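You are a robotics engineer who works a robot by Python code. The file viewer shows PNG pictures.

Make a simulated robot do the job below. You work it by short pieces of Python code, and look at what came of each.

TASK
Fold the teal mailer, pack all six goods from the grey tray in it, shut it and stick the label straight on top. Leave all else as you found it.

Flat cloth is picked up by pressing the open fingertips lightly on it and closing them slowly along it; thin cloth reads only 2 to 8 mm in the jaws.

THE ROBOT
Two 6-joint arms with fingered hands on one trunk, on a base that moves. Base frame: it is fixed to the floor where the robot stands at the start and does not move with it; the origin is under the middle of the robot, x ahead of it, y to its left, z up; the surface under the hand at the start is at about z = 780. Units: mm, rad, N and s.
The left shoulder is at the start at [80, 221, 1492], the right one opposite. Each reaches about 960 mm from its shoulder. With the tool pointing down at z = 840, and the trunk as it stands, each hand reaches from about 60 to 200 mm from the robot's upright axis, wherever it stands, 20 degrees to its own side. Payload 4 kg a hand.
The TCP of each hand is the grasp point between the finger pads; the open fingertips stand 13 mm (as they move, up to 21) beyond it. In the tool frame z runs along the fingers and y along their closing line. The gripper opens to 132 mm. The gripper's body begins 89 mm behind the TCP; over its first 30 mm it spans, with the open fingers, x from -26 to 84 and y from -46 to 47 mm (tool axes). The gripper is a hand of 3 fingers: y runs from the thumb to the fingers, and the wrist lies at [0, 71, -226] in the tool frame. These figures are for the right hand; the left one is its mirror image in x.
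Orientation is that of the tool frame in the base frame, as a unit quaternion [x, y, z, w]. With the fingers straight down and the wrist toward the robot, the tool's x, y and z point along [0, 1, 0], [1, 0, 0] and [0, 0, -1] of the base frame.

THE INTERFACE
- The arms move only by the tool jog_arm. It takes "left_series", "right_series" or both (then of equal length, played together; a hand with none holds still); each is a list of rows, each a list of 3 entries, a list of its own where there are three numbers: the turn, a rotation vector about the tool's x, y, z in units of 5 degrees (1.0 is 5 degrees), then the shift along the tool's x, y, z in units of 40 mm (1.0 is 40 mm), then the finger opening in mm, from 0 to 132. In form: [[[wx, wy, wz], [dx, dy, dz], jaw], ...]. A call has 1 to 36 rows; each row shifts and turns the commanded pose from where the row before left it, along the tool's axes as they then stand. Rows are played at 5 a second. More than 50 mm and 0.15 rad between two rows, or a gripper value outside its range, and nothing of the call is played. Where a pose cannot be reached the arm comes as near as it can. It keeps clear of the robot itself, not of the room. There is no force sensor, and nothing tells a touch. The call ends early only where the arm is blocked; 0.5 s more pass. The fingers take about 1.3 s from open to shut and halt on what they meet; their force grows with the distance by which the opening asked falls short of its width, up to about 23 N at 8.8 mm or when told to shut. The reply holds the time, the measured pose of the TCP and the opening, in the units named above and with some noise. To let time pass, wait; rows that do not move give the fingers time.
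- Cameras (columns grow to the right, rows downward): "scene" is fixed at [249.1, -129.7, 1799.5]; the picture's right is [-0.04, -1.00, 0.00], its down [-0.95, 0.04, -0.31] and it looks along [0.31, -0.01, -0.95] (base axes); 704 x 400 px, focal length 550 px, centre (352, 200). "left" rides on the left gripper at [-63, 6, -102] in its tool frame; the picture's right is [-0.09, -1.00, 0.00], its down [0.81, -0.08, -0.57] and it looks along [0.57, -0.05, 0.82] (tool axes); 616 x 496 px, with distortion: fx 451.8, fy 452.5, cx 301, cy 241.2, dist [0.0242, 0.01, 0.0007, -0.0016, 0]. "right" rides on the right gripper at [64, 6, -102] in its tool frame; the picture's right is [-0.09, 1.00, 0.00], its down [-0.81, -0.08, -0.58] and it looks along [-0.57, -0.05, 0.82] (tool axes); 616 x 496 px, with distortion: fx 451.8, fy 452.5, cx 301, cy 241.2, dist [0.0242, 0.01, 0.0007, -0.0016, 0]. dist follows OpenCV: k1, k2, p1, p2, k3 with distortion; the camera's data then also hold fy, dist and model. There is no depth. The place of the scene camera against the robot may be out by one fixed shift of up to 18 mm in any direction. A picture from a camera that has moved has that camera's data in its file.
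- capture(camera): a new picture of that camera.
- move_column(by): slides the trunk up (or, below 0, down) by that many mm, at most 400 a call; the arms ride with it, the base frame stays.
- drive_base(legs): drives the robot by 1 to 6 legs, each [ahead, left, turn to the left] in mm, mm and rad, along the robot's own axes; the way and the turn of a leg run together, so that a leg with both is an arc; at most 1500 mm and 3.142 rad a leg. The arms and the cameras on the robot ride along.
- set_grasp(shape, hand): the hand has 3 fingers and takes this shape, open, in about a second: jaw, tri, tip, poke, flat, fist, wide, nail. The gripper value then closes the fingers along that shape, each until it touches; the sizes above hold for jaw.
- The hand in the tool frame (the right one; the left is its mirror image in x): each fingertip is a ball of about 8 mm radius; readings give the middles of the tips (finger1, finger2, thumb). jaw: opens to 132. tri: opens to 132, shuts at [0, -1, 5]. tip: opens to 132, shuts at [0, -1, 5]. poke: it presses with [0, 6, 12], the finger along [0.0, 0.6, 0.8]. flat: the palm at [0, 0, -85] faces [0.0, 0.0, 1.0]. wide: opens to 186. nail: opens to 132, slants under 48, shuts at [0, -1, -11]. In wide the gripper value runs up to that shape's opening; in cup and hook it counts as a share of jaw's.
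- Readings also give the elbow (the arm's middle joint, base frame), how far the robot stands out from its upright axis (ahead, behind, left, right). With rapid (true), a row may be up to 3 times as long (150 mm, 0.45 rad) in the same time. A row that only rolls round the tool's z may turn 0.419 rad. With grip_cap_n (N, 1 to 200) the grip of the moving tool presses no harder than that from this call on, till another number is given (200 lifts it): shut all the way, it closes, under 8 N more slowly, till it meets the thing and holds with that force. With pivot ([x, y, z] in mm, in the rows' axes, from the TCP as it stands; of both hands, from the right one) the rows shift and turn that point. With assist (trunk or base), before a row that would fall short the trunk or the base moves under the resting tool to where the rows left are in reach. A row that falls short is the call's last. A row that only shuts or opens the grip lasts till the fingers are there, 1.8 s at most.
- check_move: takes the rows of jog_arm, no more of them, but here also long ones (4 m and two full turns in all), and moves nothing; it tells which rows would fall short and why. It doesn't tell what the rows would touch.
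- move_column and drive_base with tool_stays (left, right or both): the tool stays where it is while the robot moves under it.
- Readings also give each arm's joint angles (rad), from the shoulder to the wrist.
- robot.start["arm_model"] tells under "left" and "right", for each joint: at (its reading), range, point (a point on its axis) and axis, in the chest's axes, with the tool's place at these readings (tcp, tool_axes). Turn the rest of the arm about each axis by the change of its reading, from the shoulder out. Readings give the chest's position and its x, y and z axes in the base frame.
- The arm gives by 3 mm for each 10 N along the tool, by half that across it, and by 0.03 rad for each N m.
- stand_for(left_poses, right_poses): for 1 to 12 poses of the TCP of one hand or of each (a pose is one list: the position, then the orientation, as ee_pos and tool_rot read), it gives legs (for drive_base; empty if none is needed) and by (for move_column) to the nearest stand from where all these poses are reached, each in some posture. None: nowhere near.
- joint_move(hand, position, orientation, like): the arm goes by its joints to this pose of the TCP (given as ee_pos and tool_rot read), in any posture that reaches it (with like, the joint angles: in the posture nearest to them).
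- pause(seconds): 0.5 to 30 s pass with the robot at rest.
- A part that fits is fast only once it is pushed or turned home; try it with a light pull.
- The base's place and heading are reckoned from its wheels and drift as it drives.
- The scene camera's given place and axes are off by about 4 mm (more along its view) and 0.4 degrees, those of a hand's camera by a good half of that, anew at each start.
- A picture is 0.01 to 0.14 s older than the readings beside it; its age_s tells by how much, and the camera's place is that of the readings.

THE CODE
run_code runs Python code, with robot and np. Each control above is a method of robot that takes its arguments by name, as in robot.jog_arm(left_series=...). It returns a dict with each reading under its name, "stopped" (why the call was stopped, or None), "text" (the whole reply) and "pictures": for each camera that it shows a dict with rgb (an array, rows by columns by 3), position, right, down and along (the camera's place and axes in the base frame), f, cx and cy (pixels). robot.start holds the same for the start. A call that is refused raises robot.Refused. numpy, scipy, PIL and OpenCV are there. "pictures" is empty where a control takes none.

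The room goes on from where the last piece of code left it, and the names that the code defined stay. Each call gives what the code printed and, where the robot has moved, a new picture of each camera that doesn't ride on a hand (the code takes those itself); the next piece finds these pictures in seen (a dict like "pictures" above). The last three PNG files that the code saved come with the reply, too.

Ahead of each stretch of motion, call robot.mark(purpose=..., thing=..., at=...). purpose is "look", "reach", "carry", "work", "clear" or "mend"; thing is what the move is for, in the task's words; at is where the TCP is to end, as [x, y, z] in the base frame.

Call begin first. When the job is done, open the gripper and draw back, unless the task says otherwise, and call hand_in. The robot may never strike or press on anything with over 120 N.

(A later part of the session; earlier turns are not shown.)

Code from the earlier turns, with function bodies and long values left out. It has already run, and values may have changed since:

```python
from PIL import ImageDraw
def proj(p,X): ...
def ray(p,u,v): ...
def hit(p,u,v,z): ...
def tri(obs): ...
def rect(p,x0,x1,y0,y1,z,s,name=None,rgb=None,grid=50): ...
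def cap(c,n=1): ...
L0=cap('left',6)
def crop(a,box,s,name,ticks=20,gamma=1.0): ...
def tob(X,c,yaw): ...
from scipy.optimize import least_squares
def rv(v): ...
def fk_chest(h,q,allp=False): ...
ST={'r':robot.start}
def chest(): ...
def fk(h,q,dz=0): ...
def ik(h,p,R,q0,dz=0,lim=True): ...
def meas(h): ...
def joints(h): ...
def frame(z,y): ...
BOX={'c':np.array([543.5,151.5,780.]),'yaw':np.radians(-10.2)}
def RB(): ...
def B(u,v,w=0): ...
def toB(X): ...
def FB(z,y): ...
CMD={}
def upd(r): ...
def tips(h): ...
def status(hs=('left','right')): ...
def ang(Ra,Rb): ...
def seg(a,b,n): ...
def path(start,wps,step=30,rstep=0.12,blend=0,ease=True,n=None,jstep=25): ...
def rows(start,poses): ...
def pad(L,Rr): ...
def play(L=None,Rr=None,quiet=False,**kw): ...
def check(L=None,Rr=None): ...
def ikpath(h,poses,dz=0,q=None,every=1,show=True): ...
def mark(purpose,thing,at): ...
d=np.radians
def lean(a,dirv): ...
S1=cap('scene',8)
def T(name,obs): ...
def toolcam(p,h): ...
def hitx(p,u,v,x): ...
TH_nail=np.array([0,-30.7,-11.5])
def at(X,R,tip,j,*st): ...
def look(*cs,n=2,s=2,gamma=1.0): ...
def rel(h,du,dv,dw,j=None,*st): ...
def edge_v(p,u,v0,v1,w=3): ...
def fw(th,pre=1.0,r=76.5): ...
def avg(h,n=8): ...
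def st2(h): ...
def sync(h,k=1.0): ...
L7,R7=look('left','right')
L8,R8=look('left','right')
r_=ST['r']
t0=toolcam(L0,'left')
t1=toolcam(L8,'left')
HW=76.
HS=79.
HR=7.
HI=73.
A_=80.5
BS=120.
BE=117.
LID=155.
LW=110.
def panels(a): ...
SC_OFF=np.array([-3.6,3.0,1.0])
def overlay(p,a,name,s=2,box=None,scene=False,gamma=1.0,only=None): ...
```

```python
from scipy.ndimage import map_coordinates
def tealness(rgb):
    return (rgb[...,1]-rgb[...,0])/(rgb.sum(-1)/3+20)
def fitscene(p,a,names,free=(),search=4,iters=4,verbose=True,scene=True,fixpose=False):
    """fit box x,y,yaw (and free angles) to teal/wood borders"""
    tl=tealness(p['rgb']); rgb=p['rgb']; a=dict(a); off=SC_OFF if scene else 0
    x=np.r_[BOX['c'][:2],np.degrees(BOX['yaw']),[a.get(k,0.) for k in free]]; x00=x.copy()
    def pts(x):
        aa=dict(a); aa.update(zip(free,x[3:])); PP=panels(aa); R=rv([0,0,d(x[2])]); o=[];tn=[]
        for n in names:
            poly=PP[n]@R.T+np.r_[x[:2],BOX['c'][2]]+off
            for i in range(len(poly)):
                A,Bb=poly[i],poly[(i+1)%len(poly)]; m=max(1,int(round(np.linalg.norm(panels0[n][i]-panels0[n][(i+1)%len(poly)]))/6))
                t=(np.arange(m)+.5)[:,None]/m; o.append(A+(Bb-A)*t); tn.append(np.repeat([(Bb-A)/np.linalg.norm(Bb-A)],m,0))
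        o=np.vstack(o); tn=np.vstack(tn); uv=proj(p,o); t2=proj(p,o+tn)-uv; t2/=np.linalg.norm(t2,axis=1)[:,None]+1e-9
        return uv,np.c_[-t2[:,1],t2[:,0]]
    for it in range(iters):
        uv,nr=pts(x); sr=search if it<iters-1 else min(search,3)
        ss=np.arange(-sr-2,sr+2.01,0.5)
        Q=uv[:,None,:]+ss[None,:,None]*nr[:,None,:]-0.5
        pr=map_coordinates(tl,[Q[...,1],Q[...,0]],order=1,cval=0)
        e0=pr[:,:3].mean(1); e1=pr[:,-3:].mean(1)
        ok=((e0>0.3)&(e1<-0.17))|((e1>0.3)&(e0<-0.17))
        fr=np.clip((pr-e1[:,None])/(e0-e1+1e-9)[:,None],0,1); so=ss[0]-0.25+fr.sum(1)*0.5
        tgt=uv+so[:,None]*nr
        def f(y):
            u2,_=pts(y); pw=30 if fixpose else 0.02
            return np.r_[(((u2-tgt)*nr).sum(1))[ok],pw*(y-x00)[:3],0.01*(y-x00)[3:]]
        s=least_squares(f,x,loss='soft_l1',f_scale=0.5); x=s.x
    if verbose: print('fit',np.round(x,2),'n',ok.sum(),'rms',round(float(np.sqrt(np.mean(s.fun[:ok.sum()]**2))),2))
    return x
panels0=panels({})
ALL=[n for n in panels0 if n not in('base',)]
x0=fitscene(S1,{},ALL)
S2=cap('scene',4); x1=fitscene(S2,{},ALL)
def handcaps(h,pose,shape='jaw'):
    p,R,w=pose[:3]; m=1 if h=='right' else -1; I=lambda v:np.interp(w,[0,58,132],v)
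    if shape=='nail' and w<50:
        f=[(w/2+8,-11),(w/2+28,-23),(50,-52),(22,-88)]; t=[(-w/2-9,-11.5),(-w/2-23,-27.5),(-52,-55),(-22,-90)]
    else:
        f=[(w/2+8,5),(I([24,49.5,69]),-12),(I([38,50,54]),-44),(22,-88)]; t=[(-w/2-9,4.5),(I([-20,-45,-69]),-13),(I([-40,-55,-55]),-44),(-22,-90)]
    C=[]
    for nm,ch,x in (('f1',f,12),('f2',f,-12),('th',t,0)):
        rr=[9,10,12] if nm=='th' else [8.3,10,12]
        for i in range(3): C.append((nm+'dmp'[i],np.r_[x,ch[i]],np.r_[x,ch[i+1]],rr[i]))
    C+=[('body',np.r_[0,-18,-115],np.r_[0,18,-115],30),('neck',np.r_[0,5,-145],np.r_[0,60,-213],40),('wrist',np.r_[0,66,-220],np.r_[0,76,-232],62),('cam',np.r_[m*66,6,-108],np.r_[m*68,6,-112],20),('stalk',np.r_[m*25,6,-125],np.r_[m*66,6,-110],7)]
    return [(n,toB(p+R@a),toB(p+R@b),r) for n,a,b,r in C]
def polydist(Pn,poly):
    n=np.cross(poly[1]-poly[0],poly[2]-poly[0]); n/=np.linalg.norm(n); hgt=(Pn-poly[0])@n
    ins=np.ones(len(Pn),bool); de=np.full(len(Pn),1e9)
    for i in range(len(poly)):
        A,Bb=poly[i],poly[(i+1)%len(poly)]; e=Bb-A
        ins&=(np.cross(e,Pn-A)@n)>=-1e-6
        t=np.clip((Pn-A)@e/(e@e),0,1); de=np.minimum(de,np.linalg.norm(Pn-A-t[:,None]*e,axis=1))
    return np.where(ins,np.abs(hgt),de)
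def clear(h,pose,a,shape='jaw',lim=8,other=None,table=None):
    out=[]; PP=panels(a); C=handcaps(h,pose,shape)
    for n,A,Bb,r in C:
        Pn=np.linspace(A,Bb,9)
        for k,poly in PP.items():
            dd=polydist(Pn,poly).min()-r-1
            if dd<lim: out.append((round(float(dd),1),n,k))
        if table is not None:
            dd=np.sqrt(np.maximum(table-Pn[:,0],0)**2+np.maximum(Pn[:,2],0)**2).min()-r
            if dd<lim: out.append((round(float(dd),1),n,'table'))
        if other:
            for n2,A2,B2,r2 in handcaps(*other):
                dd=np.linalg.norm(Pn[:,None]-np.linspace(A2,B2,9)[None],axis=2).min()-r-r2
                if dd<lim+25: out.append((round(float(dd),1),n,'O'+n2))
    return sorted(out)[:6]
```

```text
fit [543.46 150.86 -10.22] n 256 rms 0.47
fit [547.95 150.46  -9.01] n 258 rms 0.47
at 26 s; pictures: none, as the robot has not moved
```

```python
def setbox(x): BOX['c']=np.array([x[0],x[1]+0.6,780.]); BOX['yaw']=d(x[2])
setbox(x1)
UT=np.array([np.cos(d(-10.2)),np.sin(d(-10.2)),0]); VT=np.array([-UT[1],UT[0],0]); C0=np.array([543.5,151.5,780.])
def edge_u(): return -191-(BOX['c']-C0)@UT
sl=-72*UT
c=CMD['left']
Lp=path(c,[[c[0]+[0,0,3],c[1],60,3],[c[0]+[0,0,3]+sl,c[1],60,10]])
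RR_hook=FB(lean(28,[1,0]),[1,0,0])
Rp=path(CMD['right'],[at(B(-178,-65,26)+sl,RR_hook,TH_nail,44)],n=len(Lp))
ikpath('right',Rp); check(Lp,Rp)
mark('work','teal mailer: slide it so the front wall overhangs the table',Lp[-1][0])
play(Lp,Rp,grip_cap_n=200)
S3=cap('scene',3)
BOX['c']=BOX['c']+sl
x=fitscene(S3,{},ALL,search=8); setbox(x); print(edge_u())
R9=look('right')
```

```text
right ik err max 0.0 at 3 min [-1.05  0.09  0.    0.98  0.2  -1.59  0.93] max [-0.79  0.35  0.    1.36  0.35 -1.53  1.19] end [-1.05  0.09  0.    1.36  0.2  -1.53  1.19]
10 rows: every row is in reach
left fingertips at the last pose, as now bent (base frame): [[500.0, 254.0, 789.0], [477.0, 258.0, 789.0], [476.0, 183.0, 790.0]]
right fingertips at the last pose, as now bent (base frame): [[340.0, 131.0, 829.0], [336.0, 108.0, 829.0], [298.0, 126.0, 810.0]]
left B [-73.54  55.41  16.3 ] err(B) [-0.23 -0.77  2.3 ] rot err [ 0.24 -0.21 -0.24] w 58.9 jaw q [ 0.16  0.14  0.    1.23  0.65 -1.63  1.19]
   tipsB [[-60.8, 93.4, 11.7], [-83.9, 92.6, 11.3], [-74.2, 16.4, 13.4]]
right B [-215.95  -62.96   29.1 ] err(B) [ 1.53  0.54 -1.16] rot err [0.22 0.1  0.04] w 43.0 nail q [-1.05  0.08  0.    1.37  0.2  -1.52  1.19]
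   tipsB [[-194.5, -50.1, 52.7], [-194.4, -74.1, 53.7], [-248.7, -62.7, 25.3]]
t 29.2 stopped None chest z 1492.0
fit [476.47 171.5   -8.7 ] n 116 rms 1.66
-121.37754497029559
at 29 s; pictures: scene, a.png
```

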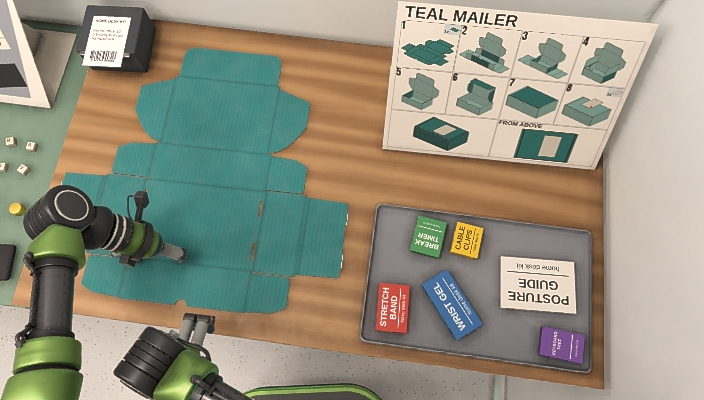

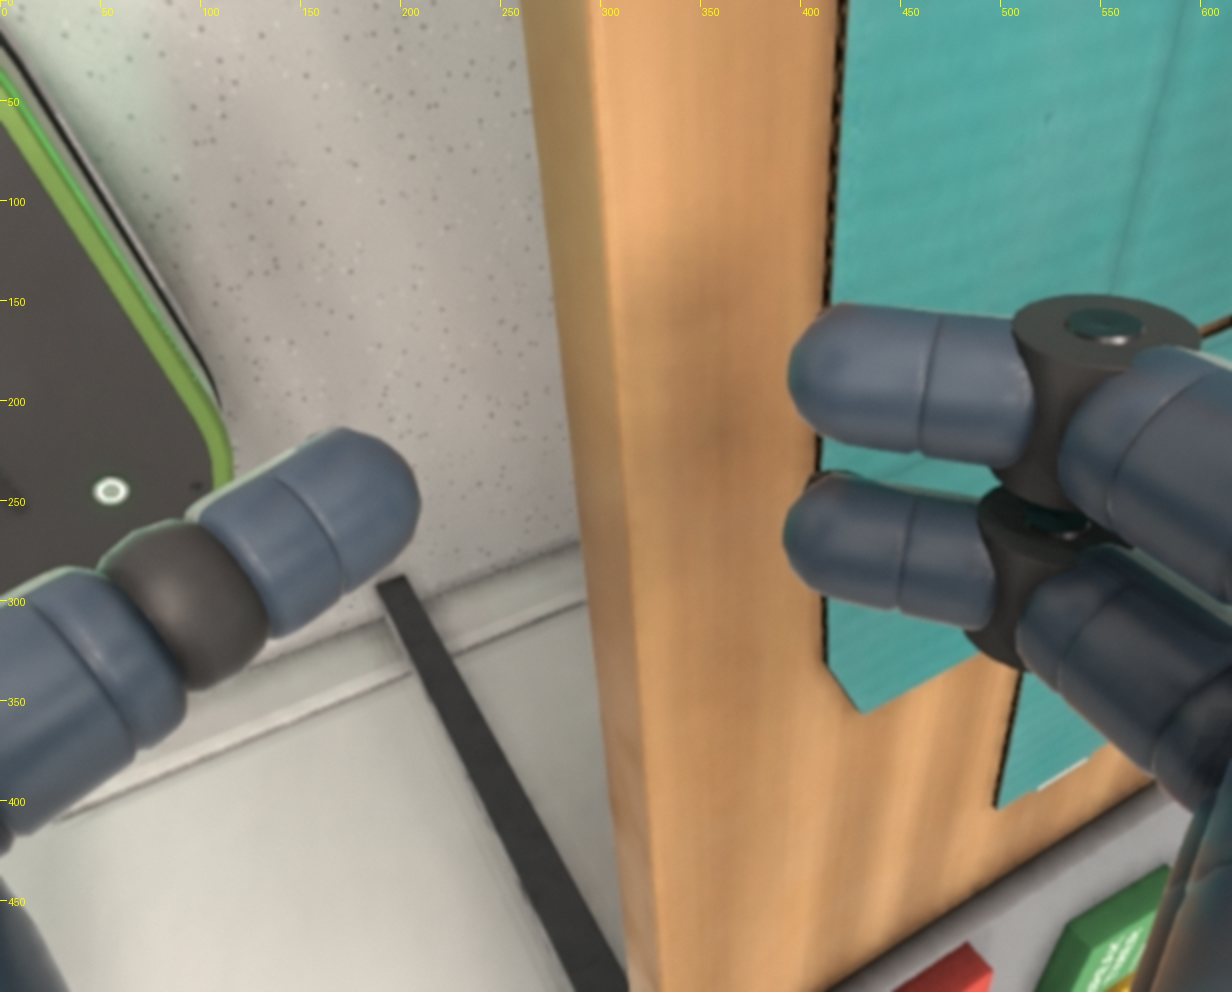

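```python
setbox(x1); x=fitscene(S3,{},ALL); setbox(x)
RL_hold=CMD['left'][1]
Lp=path(CMD['left'],[rel('left',8,-2,14,70,8),[B(-15,38,28),RL_hold,132,20],[B(5,37,22),RL_hold,132,12],[B(5,37,13.5),RL_hold,132,4]],blend=0.4,jstep=18)
mark('mend','teal mailer: pads on the base',Lp[-1][0])
play(Lp)
c=CMD['left']
Lp=path(c,[[c[0]+sl*0.25,c[1],132,6]])
mark('work','teal mailer: slide it so the front wall overhangs the table',c[0]+sl)
play(Lp)
S3=cap('scene',3); x=fitscene(S3,{},ALL,search=10,iters=6)
```

```text
fit [547.87 150.4   -8.96] n 304 rms 0.44
left B [ 3.07 36.62 15.  ] err(B) [-1.93 -0.38  1.5 ] rot err [ 0.11  0.01 -0.13] w 131.6 jaw q [ 0.07  0.37  0.    0.91  0.67 -1.5   1.19]
   tipsB [[17.2, 111.7, 10.0], [-7.5, 112.3, 10.3], [1.3, -37.9, 11.6]]
t 31.9 stopped None chest z 1492.0
left B [-15.77  36.69  15.2 ] err(B) [-2.78 -0.7   1.7 ] rot err [ 0.24 -0.1  -0.13] w 131.3 jaw q [ 0.08  0.31  0.    1.    0.67 -1.53  1.21]
   tipsB [[-2.4, 110.0, 10.4], [-25.5, 109.7, 10.3], [-17.9, -38.9, 11.3]]
t 33.3 stopped None chest z 1493.0
fit [544.62 150.9   -8.83] n 274 rms 0.46
at 33 s; pictures: scene
```

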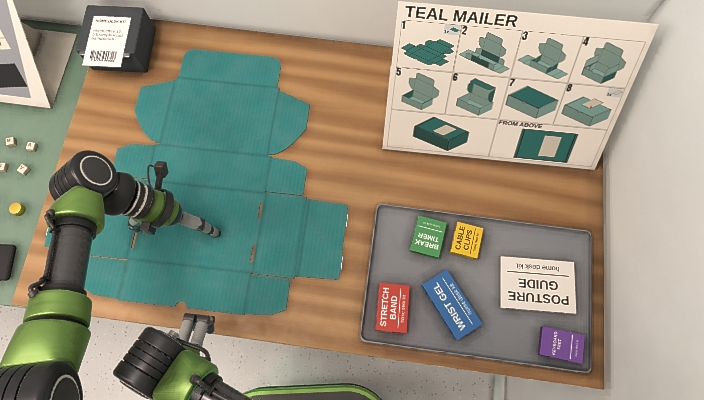

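```python
setbox(x); c=CMD['left']
Lp=path(c,[[c[0]+[0,0,-4],c[1],132,4],[c[0]+[0,0,-4]+sl*0.25,c[1],132,6]])
play(Lp)
S3=cap('scene',3); x=fitscene(S3,{},ALL,search=10,iters=6)
```

```text
left B [-25.66  37.4   13.3 ] err(B) [ 1.96 -0.45  3.8 ] rot err [ 0.26 -0.44 -0.13] w 131.1 jaw q [ 0.09  0.26  0.    1.07  0.67 -1.55  1.21]
   tipsB [[-11.4, 112.1, 8.5], [-35.5, 112.4, 8.9], [-27.7, -39.2, 9.5]]
t 34.9 stopped None chest z 1491.5
fit [540.1  152.34  -8.84] n 269 rms 0.46
at 35 s; pictures: scene
```

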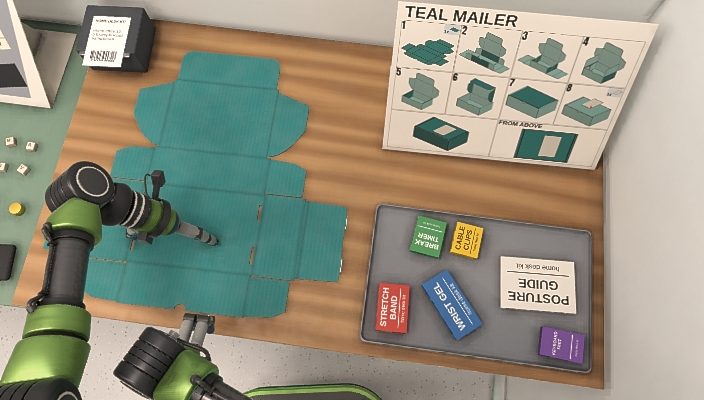

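```python
setbox(x); print(edge_u())
Lp=path(CMD['left'],[rel('left',3,0,13,132,7),[B(45,36,25),RL_hold,132,25],[B(52,36,9.5),RL_hold,132,6]],blend=0.4)
Lp2=path(Lp[-1],[[Lp[-1][0]-65*UT,RL_hold,132,22]])
ikpath('left',Lp); check(Lp+Lp2)
mark('work','teal mailer: slide it so the front wall overhangs the table',Lp2[-1][0])
play(Lp+Lp2)
S3=cap('scene',3); 
for g in (25,45,62):
    c_=BOX['c'].copy(); BOX['c']=c_-g*UT; x=fitscene(S3,{},ALL,search=8,iters=5); BOX['c']=c_
```

```text
-187.3979527230782
left ik err max 0.0 at 3 min [ 0.06  0.28  0.    0.46  0.67 -1.56  1.08] max [ 0.09  0.62  0.    1.06  0.7  -1.34  1.22] end [ 0.06  0.62  0.    0.46  0.7  -1.34  1.08]
13 rows: every row is in reach
left fingertips at the last pose, as now bent (base frame): [[556.0, 264.0, 785.0], [532.0, 269.0, 785.0], [517.0, 118.0, 787.0]]
left B [-11.11  38.91  14.1 ] err(B) [1.87 1.37 4.6 ] rot err [ 0.14 -0.45 -0.13] w 131.2 jaw q [ 0.09  0.29  0.    1.02  0.67 -1.54  1.2 ]
   tipsB [[3.1, 112.4, 9.0], [-20.9, 113.9, 9.5], [-13.3, -36.9, 9.8]]
t 38.2 stopped None chest z 1491.5
fit [502.3  158.04  -8.21] n 221 rms 0.47
fit [502.3  158.04  -8.21] n 221 rms 0.47
fit [502.3  158.04  -8.21] n 221 rms 0.47
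at 38 s; pictures: scene
```

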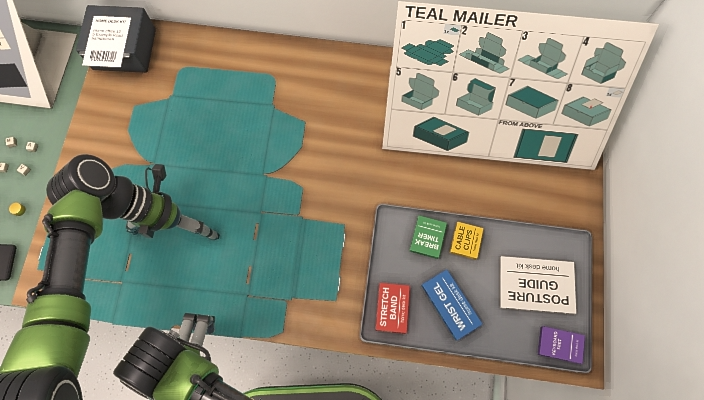

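```python
setbox(x); print(edge_u())
c=CMD['left']; Lp=path(c,[[c[0]-38*UT,c[1],132,22]])
mark('work','teal mailer: slide it so the front wall overhangs the table',Lp[-1][0])
play(Lp)
S3=cap('scene',3); BOX['c']=BOX['c']-22*UT; x=fitscene(S3,{},ALL,search=8,iters=5); setbox(x); print(edge_u()); status()
R9=look('right'); overlay(R9,{},'a.png')
```

```text
-149.18746659679246
left B [-11.31  38.44  13.6 ] err(B) [ 1.02 -0.33  4.1 ] rot err [ 0.14 -0.45 -0.01] w 132.1 jaw q [ 0.11  0.17  0.    1.19  0.66 -1.58  1.21]
   tipsB [[2.8, 111.8, 7.9], [-20.7, 113.0, 7.6], [-13.8, -36.2, 9.0]]
t 39.4 stopped None chest z 1491.5
fit [487.17 159.7   -7.56] n 223 rms 0.49
-134.002810418674
left B [ 4.34 38.91 13.6 ] err(B) [ 1.01 -0.34  4.1 ] rot err [ 0.13 -0.45 -0.01] w 132.1 jaw q [ 0.11  0.17  0.    1.19  0.66 -1.58  1.21]
   tipsB [[19.3, 112.1, 7.9], [-4.2, 113.6, 7.6], [1.0, -35.7, 9.0]]
right B [-156.09  -58.76   28.7 ] err(B) [ 1.46  0.39 -1.56] rot err [0.23 0.1  0.04] w 43.0 nail q [-1.05  0.08  0.    1.37  0.2  -1.52  1.19]
   tipsB [[-134.3, -46.5, 52.3], [-134.8, -70.5, 53.3], [-188.8, -57.6, 24.9]]
t 39.4 stopped None chest z 1491.5
at 39 s; pictures: scene, a.png
```

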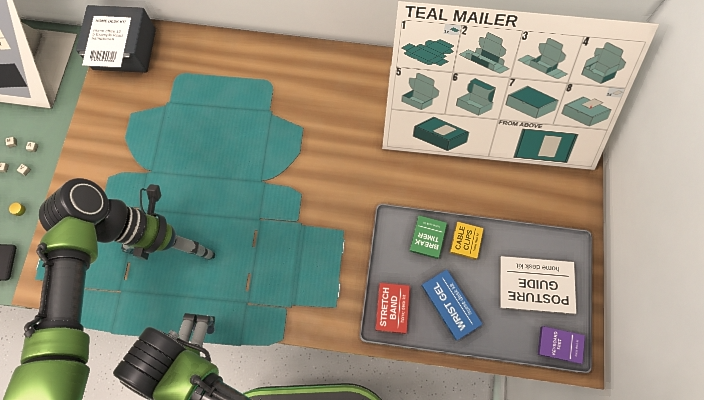

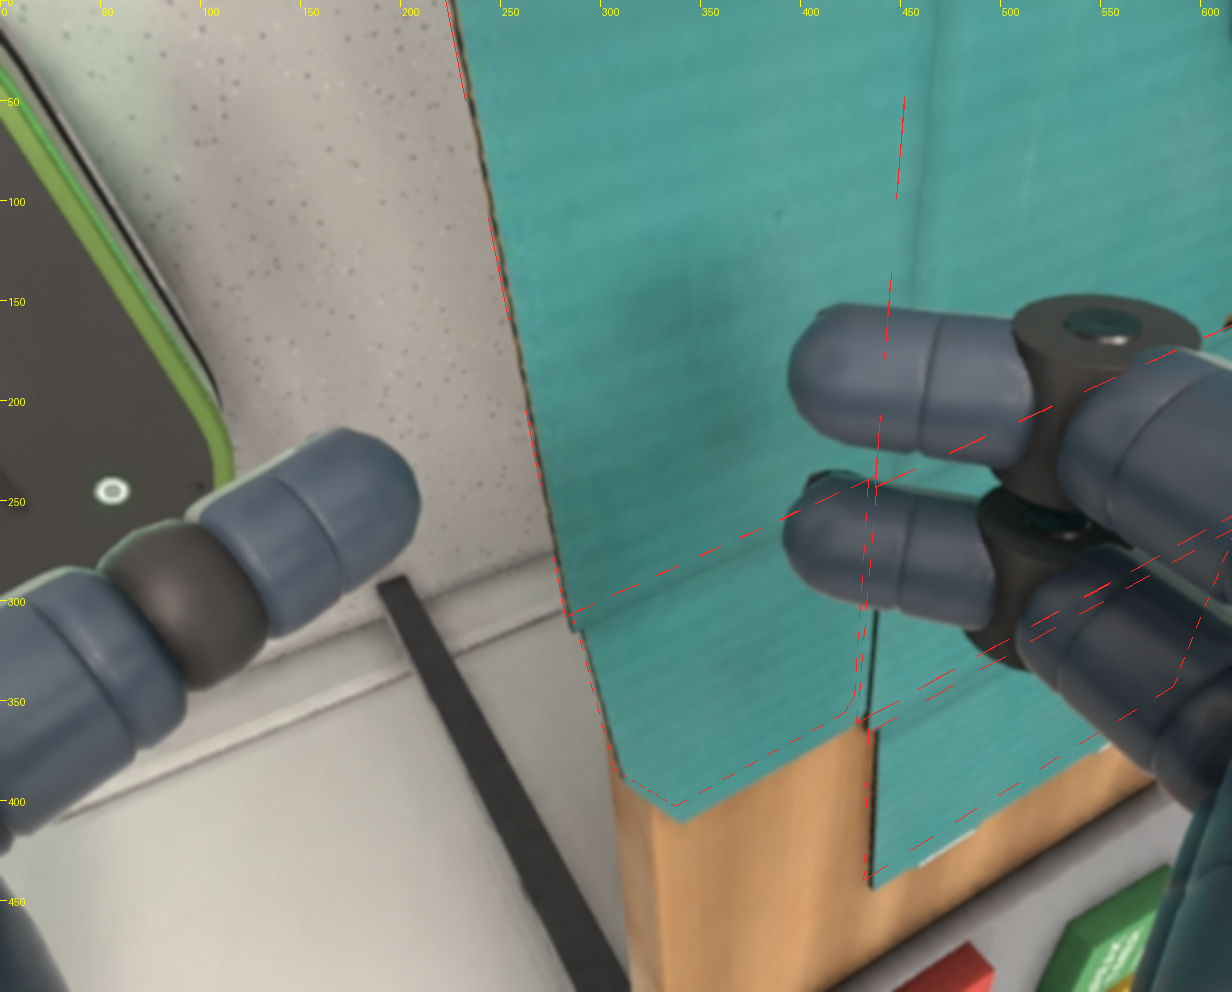

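```python
print(toB(hit(R9,330,430,780)),toB(hit(R9,283,316,782.5)),toB(hit(R9,250,130,782.5)),toB(hit(R9,462,100,782.5)))
sync('right',0.7)
RR_hook=FB(lean(32,[1,0]),[1,0,0])
def wallpt(th,rho,v,off=10.,su=-1):
    t=d(th); return B(su*(A_+rho*np.cos(t)+off*np.sin(t)),v,1.3+rho*np.sin(t)-off*np.cos(t))
V=-72
Rp=path(CMD['right'],[at(B(-173,V,-4),RR_hook,TH_nail,44,16),at(B(-164,V,-11),RR_hook,TH_nail,44,10),at(B(-150.5,V,-10.5),RR_hook,TH_nail,44,7)],blend=0.3)
arc=[at(wallpt(t,np.interp(t,[0,8,30],[70,69.5,63]),V),RR_hook,TH_nail,44) for t in (3,8,15,23,32,42,52,60)]
for t in (0,30,60,90,120):
    ps=at(wallpt(t,np.interp(t,[0,8,30],[70,69.5,63]),V),RR_hook,TH_nail,44)
    print(t,clear('right',ps,{'F':t},'nail',other=('left',CMD['left']),table=-137.5))
ikpath('right',Rp+arc); check(None,Rp+arc+[at(wallpt(t,63,V),RR_hook,TH_nail,44) for t in (80,100,120)])
```

```text
[-143.3  -211.88    0.  ] [-157.36 -119.71    2.5 ] [-156.37  -44.94    2.5 ] [-74.97 -57.43   2.5 ]
0 [(-1.7, 'thd', 'F'), (4.2, 'thm', 'F'), (4.3, 'thd', 'table')]
30 [(0.4, 'thd', 'F'), (6.1, 'thm', 'F')]
60 [(0.4, 'thd', 'F')]
90 [(0.3, 'thd', 'F')]
120 [(0.0, 'thd', 'F')]
right ik err max 0.0 at 2 min [-1.04  0.08  0.    1.22  0.12 -1.59  1.05] max [-0.92  0.11  0.    1.41  0.18 -1.39  1.17] end [-0.92  0.1   0.    1.41  0.12 -1.59  1.05]
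18 rows: every row is in reach
right fingertips at the last pose, as now bent (base frame): [[473.0, 101.0, 873.0], [470.0, 77.0, 873.0], [420.0, 96.0, 841.0]]
at 39 s; pictures: scene
```

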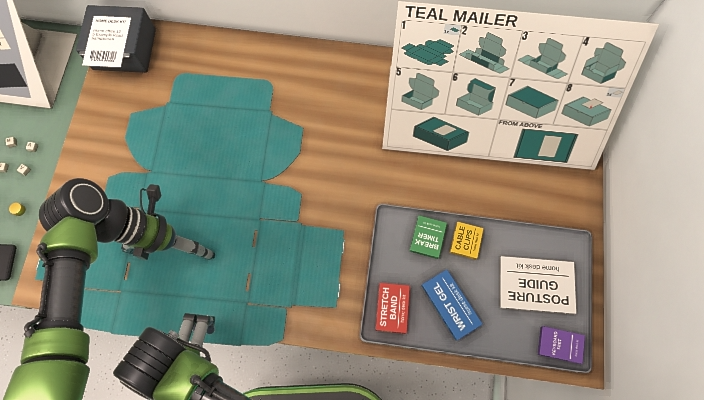

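```python
mark('reach','teal mailer: front wall',Rp[-1][0])
play(None,Rp+arc[:3])
R10=cap('right',2); overlay(R10,{'F':15},'a.png',only=['F','eFR','base'])
```

```text
right B [-115.73  -74.08   13.9 ] err(B) [ 0.37 -2.08 -1.71] rot err [ 0.06 -0.01 -0.01] w 45.6 nail q [-0.98  0.08  0.    1.31  0.13 -1.45  1.09]
   tipsB [[-96.0, -61.2, 39.0], [-96.0, -85.2, 40.0], [-149.4, -74.1, 6.2]]
t 41.9 stopped None chest z 1491.4
at 42 s; pictures: scene, a.png
```

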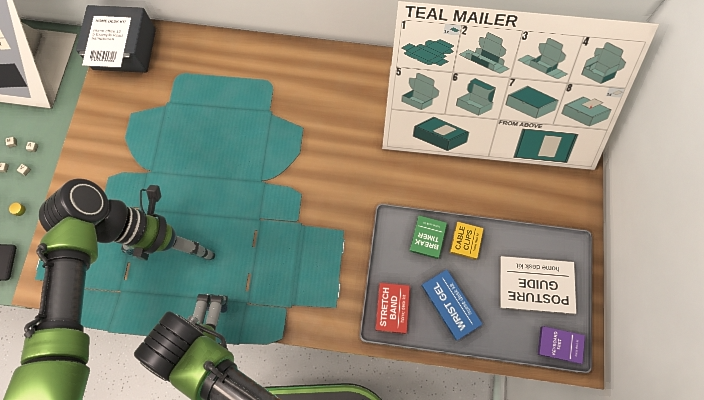

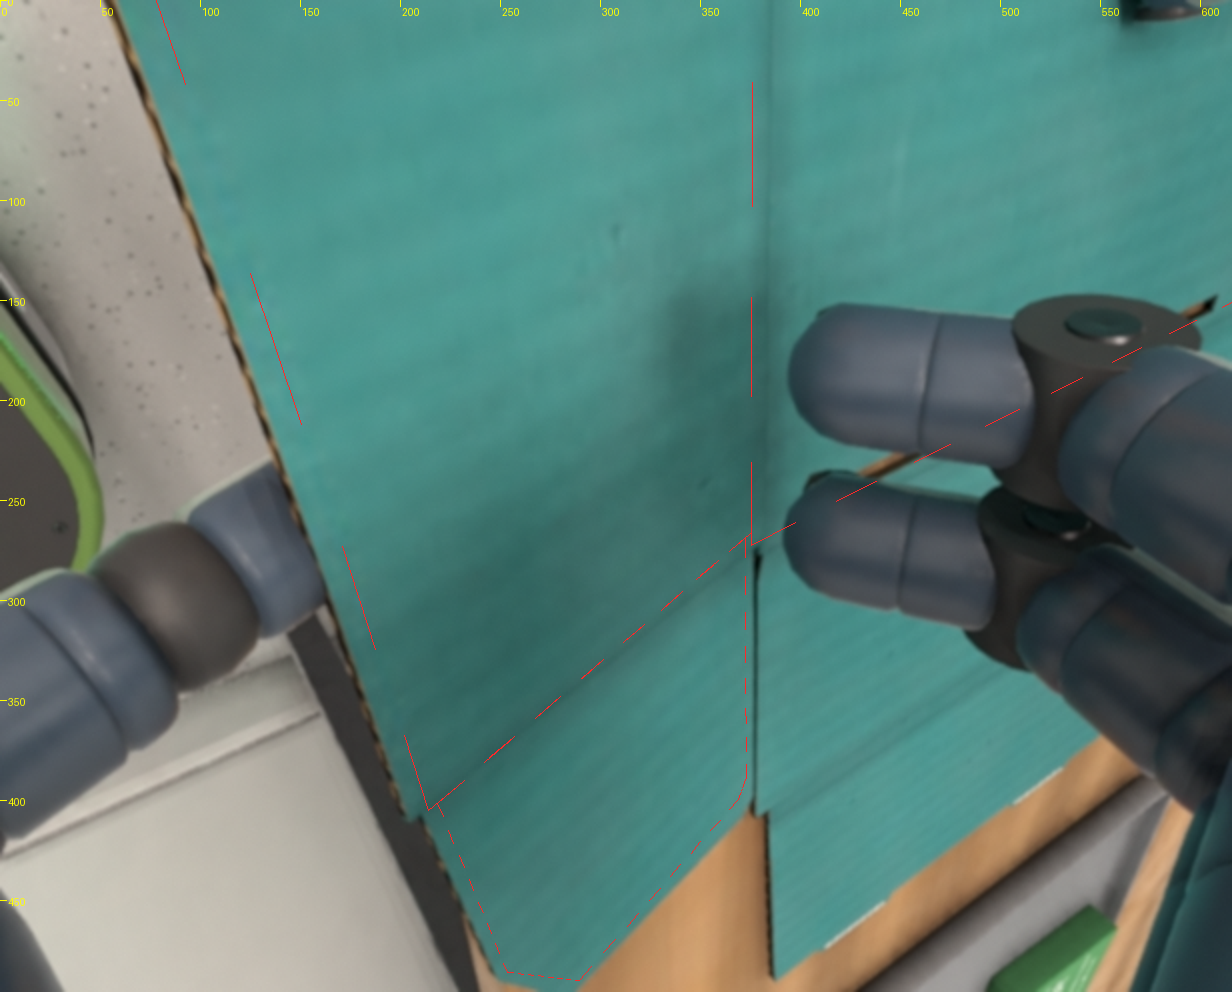

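```python
arc=[at(wallpt(t,np.interp(t,[0,8,30],[70,69.5,63]),V),RR_hook,TH_nail,44) for t in (21,30,41,53,65,77,88,98,104)]
mark('work','teal mailer: fold the front wall up',arc[-1][0])
play(None,arc); status(['left'])
R10=cap('right',2); overlay(R10,{'F':102},'a.png',only=['F','eFR','base'])
L10=cap('left',2); overlay(L10,{'F':102},'b.png',only=['F','eFL','eFR','base'])
```

```text
right B [-43.83 -73.11  71.4 ] err(B) [-1.   -1.11  0.04] rot err [ 0.06 -0.01 -0.01] w 42.7 nail q [-0.83  0.15  0.    1.4   0.12 -1.63  0.96]
   tipsB [[-24.1, -60.2, 96.5], [-24.1, -84.2, 97.5], [-75.7, -73.4, 65.4]]
t 44.4 stopped None chest z 1491.5
left B [ 3.23 38.15 14.9 ] err(B) [-0.1  -1.09  5.4 ] rot err [ 0.13 -0.45 -0.01] w 130.7 jaw q [ 0.11  0.17  0.    1.19  0.66 -1.58  1.21]
   tipsB [[18.7, 111.5, 10.7], [-5.1, 112.0, 10.4], [-0.1, -36.5, 10.3]]
t 44.4 stopped None chest z 1491.5
at 44 s; pictures: scene, a.png, b.png
```

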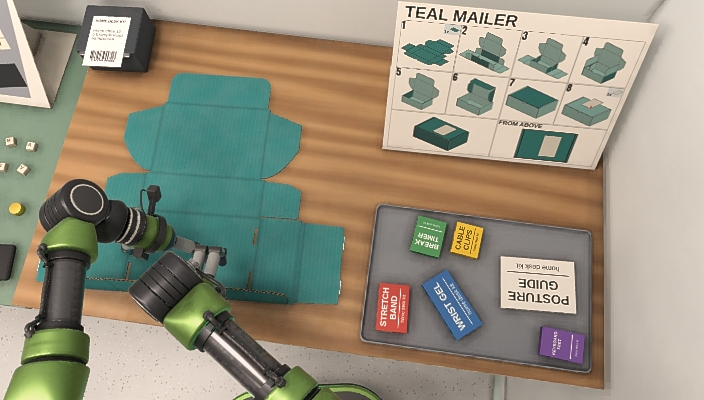

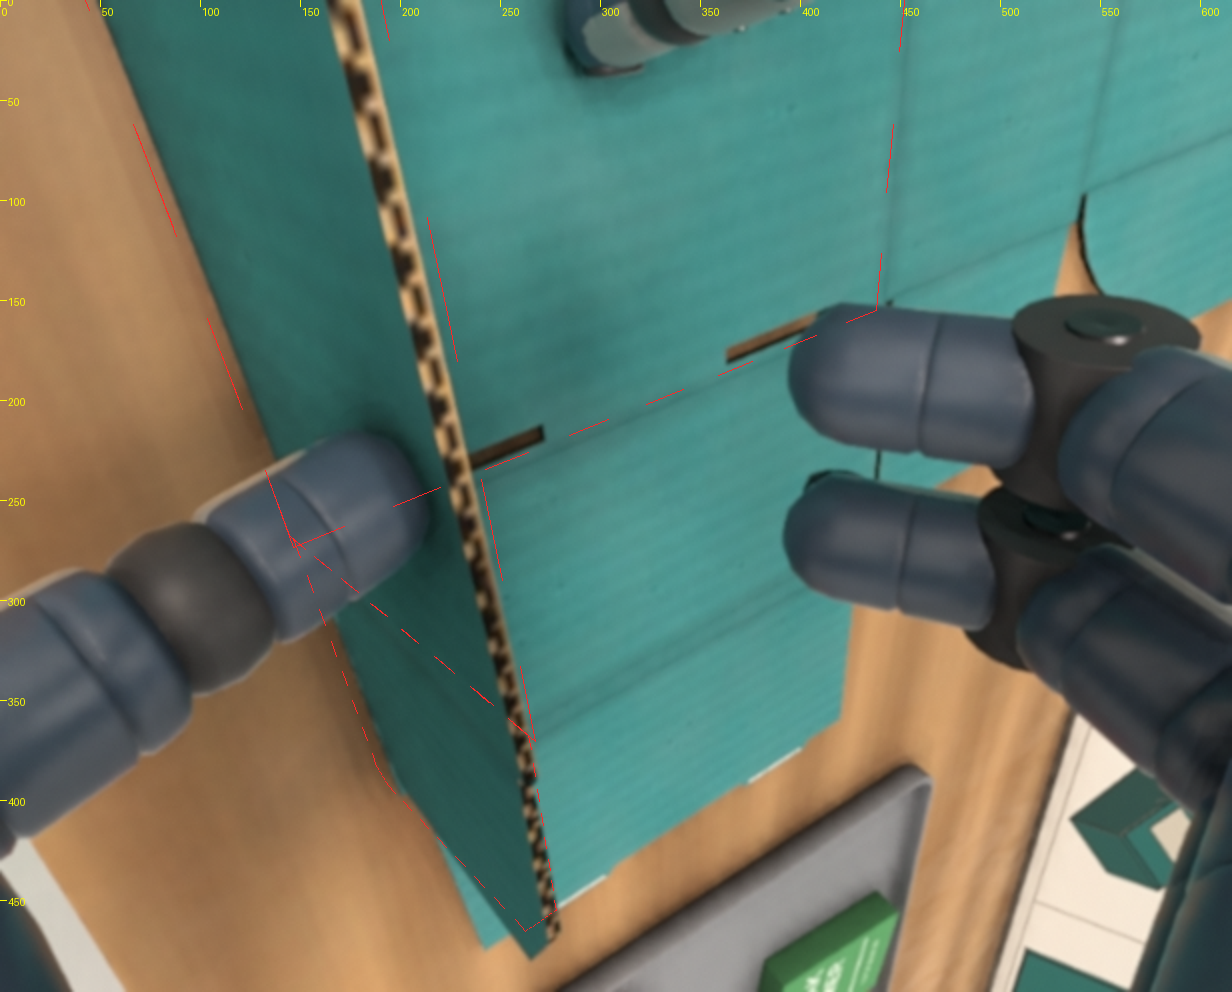

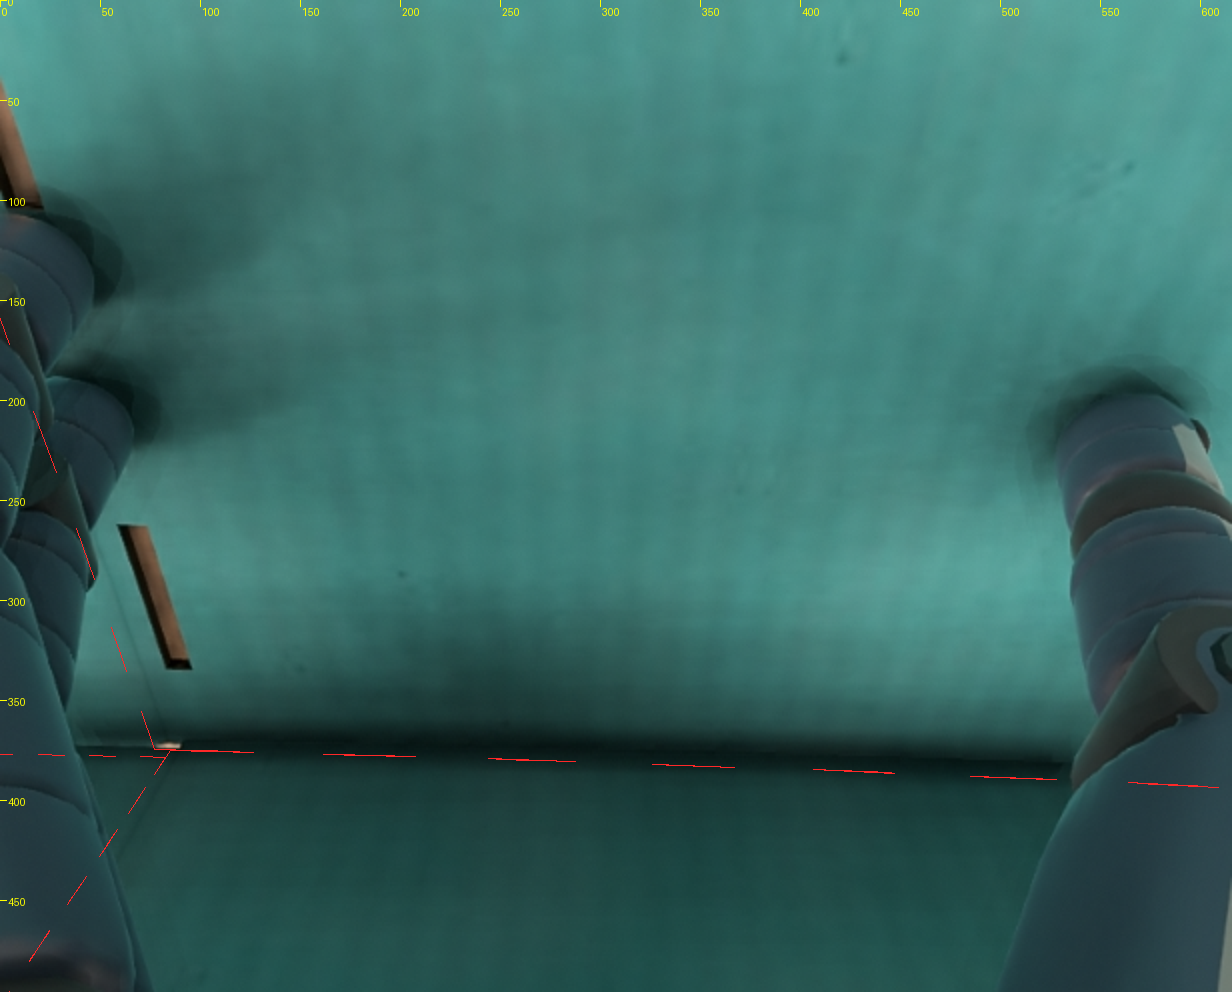

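```python
arc=[at(wallpt(t,63,V),RR_hook,TH_nail,44) for t in (98,88,78,72)]
mark('work','teal mailer: let the front wall spring back',arc[-1][0])
play(None,arc)
R11=cap('right',2); overlay(R11,{'F':78},'a.png',only=['F','eFR','base'])
```

```text
right B [-77.75 -73.68  66.2 ] err(B) [-0.4  -1.68  1.56] rot err [ 0.06 -0.01 -0.01] w 43.6 nail q [-0.9   0.1   0.    1.44  0.12 -1.61  1.03]
   tipsB [[-58.0, -60.8, 91.3], [-58.0, -84.8, 92.3], [-110.7, -73.3, 59.9]]
t 46.4 stopped None chest z 1491.5
at 46 s; pictures: scene, a.png
```

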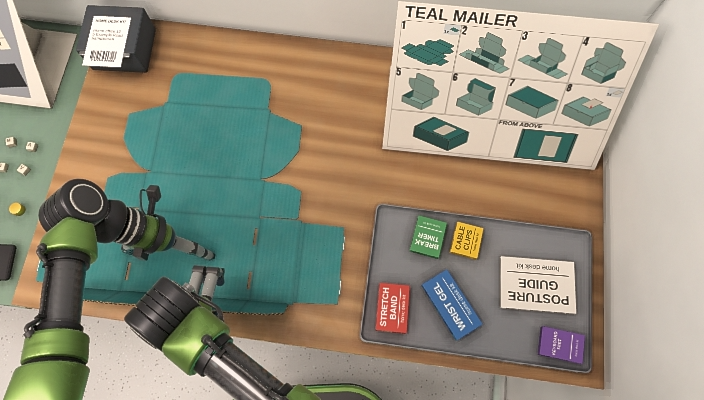

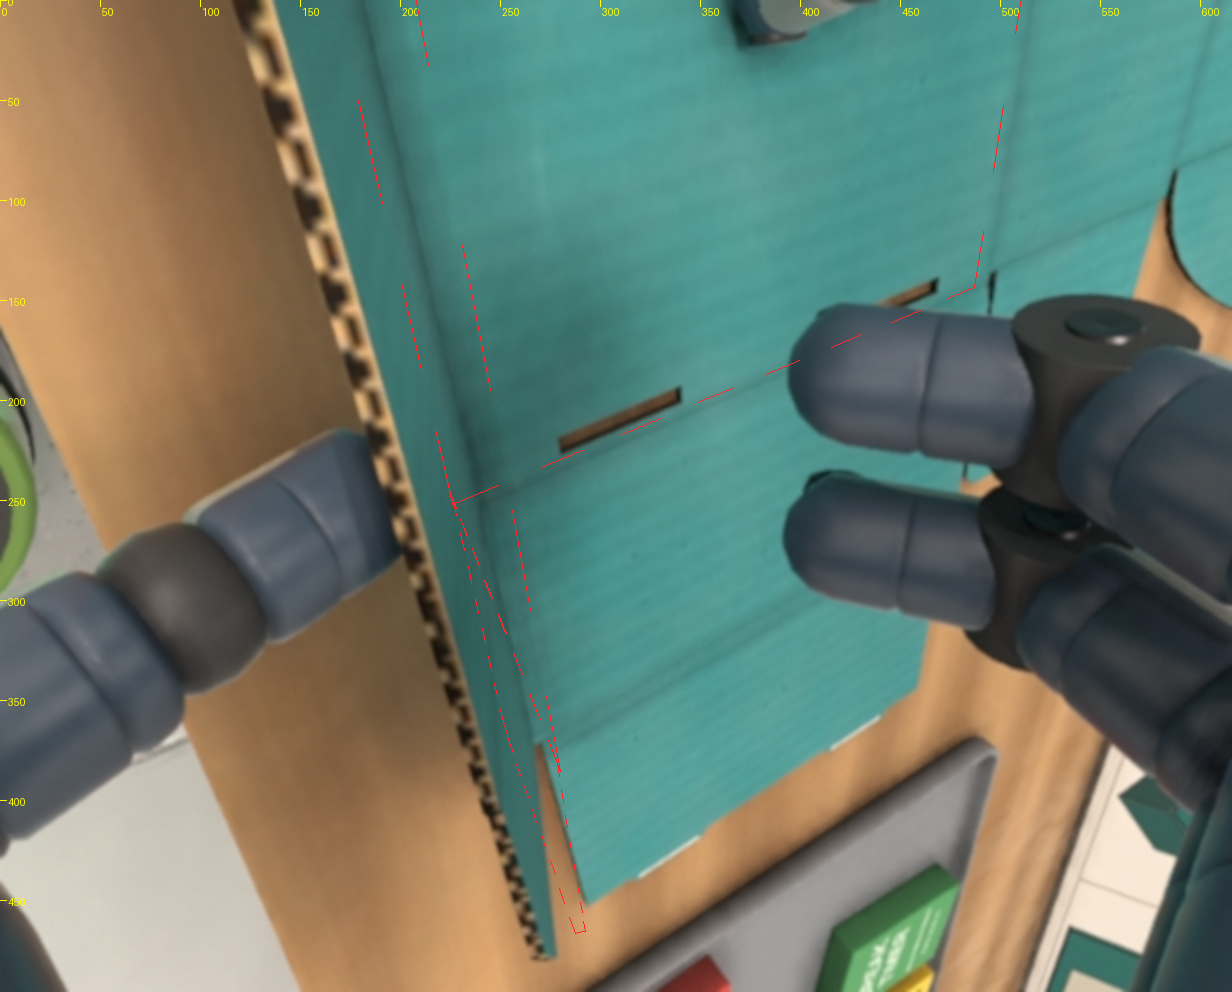

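```python
arc=[at(wallpt(t,63,V),RR_hook,TH_nail,44) for t in (64,54,46,42)]
mark('work','teal mailer: let the front wall spring back',arc[-1][0])
play(None,arc)
S4=cap('scene',3); x=fitscene(S4,{},[n for n in ALL if n not in('F','eFL','eFR')]); setbox(x)
R11=cap('right',2); overlay(R11,{'F':50},'a.png',only=['F','eFR','base'])
overlay(S4,{'F':50},'b.png',4,(20,200,380,380),True)
```

```text
right B [-102.29  -72.7    41.6 ] err(B) [-0.41 -0.7  -0.94] rot err [ 0.06 -0.01 -0.01] w 42.3 nail q [-0.95  0.08  0.    1.4   0.12 -1.54  1.07]
   tipsB [[-82.6, -59.8, 66.7], [-82.5, -83.8, 67.7], [-134.9, -73.4, 34.7]]
t 47.7 stopped None chest z 1491.5
fit [488.66 158.49  -6.62] n 214 rms 0.48
at 48 s; pictures: scene, a.png, b.png
```

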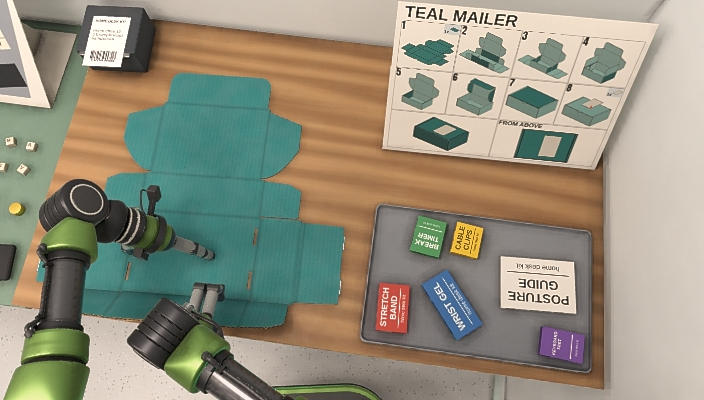

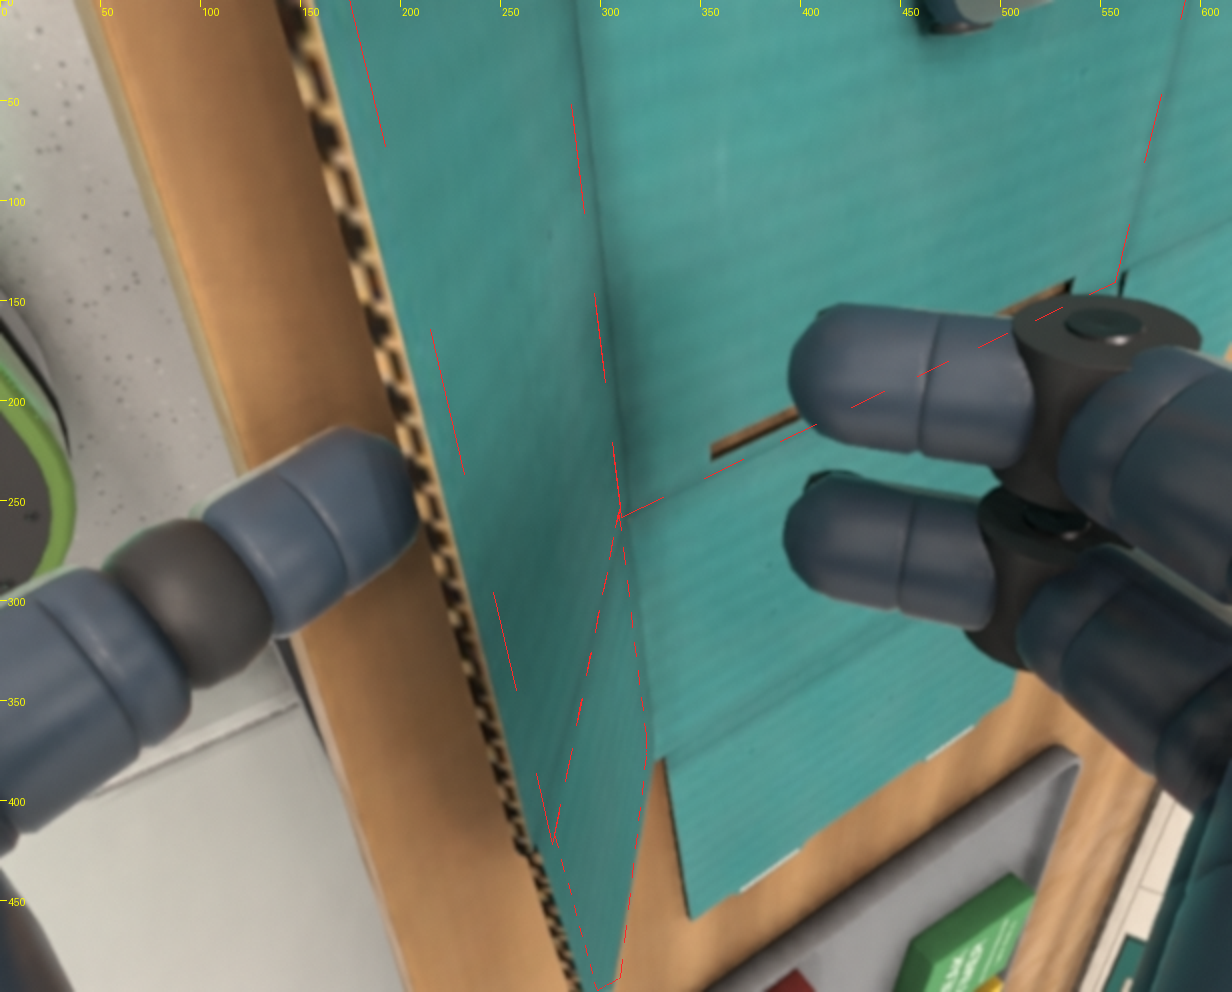

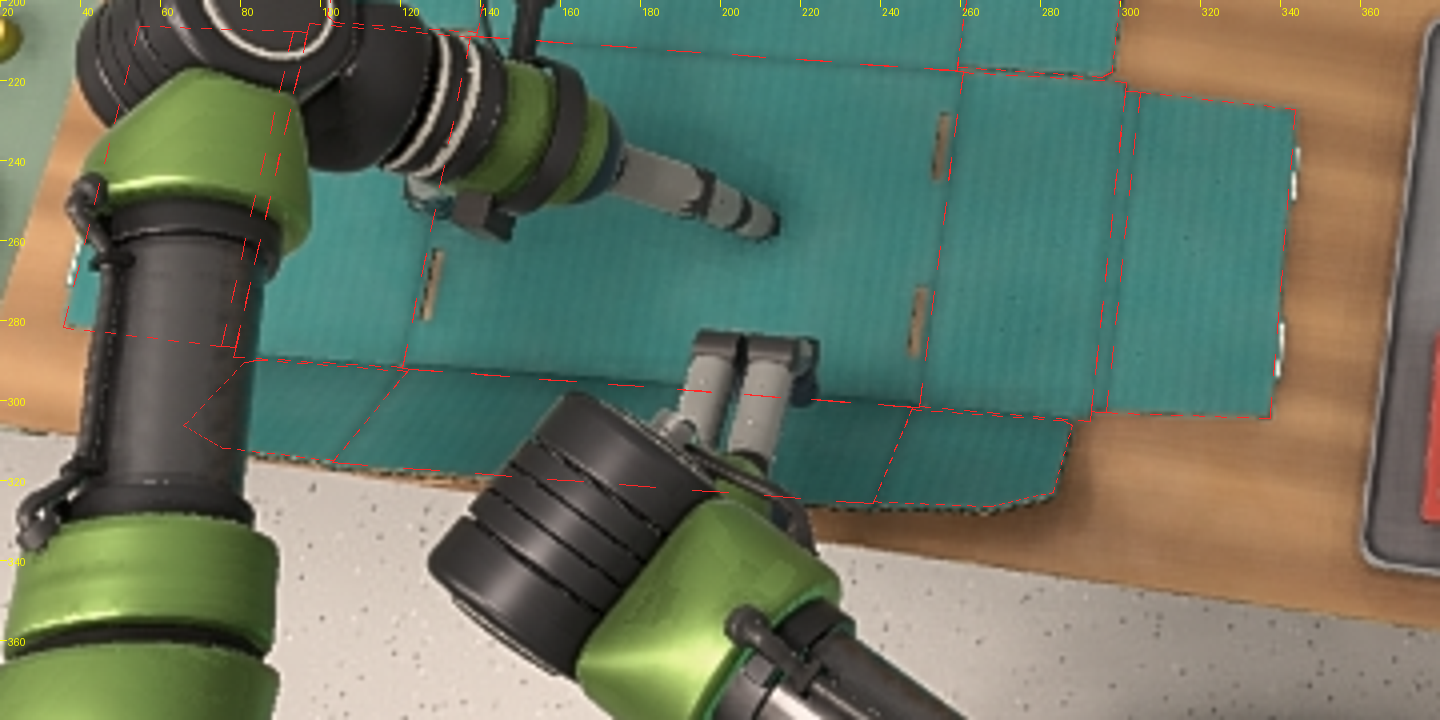

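```python
RL_hold=FB([0,0,-1],[0,1,0])
Lp=path(CMD['left'],[rel('left',2,0,12,132,8),[B(40,30,23),RL_hold,132,20],[B(45,30,9.5),RL_hold,132,7]],blend=0.4)
mark('reach','teal mailer: hold the base farther back',Lp[-1][0])
play(Lp)
V=-72
for t in (120,140,155,165):
    ps=at(wallpt(t,63,V),RR_hook,TH_nail,44)
    print(t,clear('right',ps,{'F':t},'nail',other=('left',CMD['left'])),clear('left',CMD['left'],{'F':t},lim=15))
check(None,[at(wallpt(t,63,V),RR_hook,TH_nail,44) for t in (60,80,100,120,140,160)])
def err(h):
    p,R=meas(h); return (p-CMD[h][0])@RB()
mark('work','teal mailer: over-fold the front wall',wallpt(150,63,V))
play(None,[at(wallpt(t,63,V),RR_hook,TH_nail,44) for t in (48,60,75,90,104,116,125)])
R12=cap('right',2); overlay(R12,{'F':125},'a.png',only=['F','eFR','base'])
```

```text
left B [43.03 30.27 14.5 ] err(B) [-1.97  0.27  5.  ] rot err [-0.01  0.11 -0.26] w 131.7 jaw q [ 0.07  0.29  0.    1.03  0.68 -1.49  1.26]
   tipsB [[55.7, 104.7, 9.6], [31.0, 105.5, 10.6], [41.7, -45.1, 10.3]]
t 49.6 stopped None chest z 1492.0
120 [(0.0, 'thd', 'F')] [(-6.5, 'thd', 'base'), (-6.3, 'f1d', 'base'), (-6.3, 'f2d', 'base'), (7.0, 'f1d', 'sL'), (7.0, 'f2d', 'sL'), (9.0, 'f1m', 'base')]
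140 [(-0.1, 'thd', 'F')] [(-6.5, 'thd', 'base'), (-6.3, 'f1d', 'base'), (-6.3, 'f2d', 'base'), (7.0, 'f1d', 'sL'), (7.0, 'f2d', 'sL'), (9.0, 'f1m', 'base')]
155 [(-0.2, 'thd', 'F'), (23.8, 'f1d', 'Othp'), (25.8, 'f1d', 'Othm'), (29.3, 'f1m', 'Othp'), (31.9, 'f1m', 'Othm')] [(-6.5, 'thd', 'base'), (-6.3, 'f1d', 'base'), (-6.3, 'f2d', 'base'), (7.0, 'f1d', 'sL'), (7.0, 'f2d', 'sL'), (9.0, 'f1m', 'base')]
165 [(-0.3, 'thd', 'F'), (19.0, 'f1d', 'Othp'), (19.9, 'f1d', 'Othm'), (22.8, 'f1m', 'Othp'), (24.8, 'f1m', 'Othm'), (27.9, 'f1d', 'Othd')] [(-6.5, 'thd', 'base'), (-6.3, 'f1d', 'base'), (-6.3, 'f2d', 'base'), (7.0, 'f1d', 'sL'), (7.0, 'f2d', 'sL'), (9.0, 'f1m', 'base')]
6 rows: every row is in reach
right fingertips at the last pose, as now bent (base frame): [[508.0, 95.0, 844.0], [505.0, 71.0, 844.0], [456.0, 90.0, 812.0]]
right B [-20.8  -73.68  64.6 ] err(B) [-0.37 -1.15 -0.56] rot err [0.11 0.09 0.09] w 43.1 nail q [-0.78  0.2   0.    1.32  0.11 -1.6   0.91]
   tipsB [[-0.9, -61.1, 89.6], [-1.2, -85.1, 90.7], [-52.3, -73.6, 58.6]]
t 51.6 stopped None chest z 1491.9
at 52 s; pictures: scene, a.png
```

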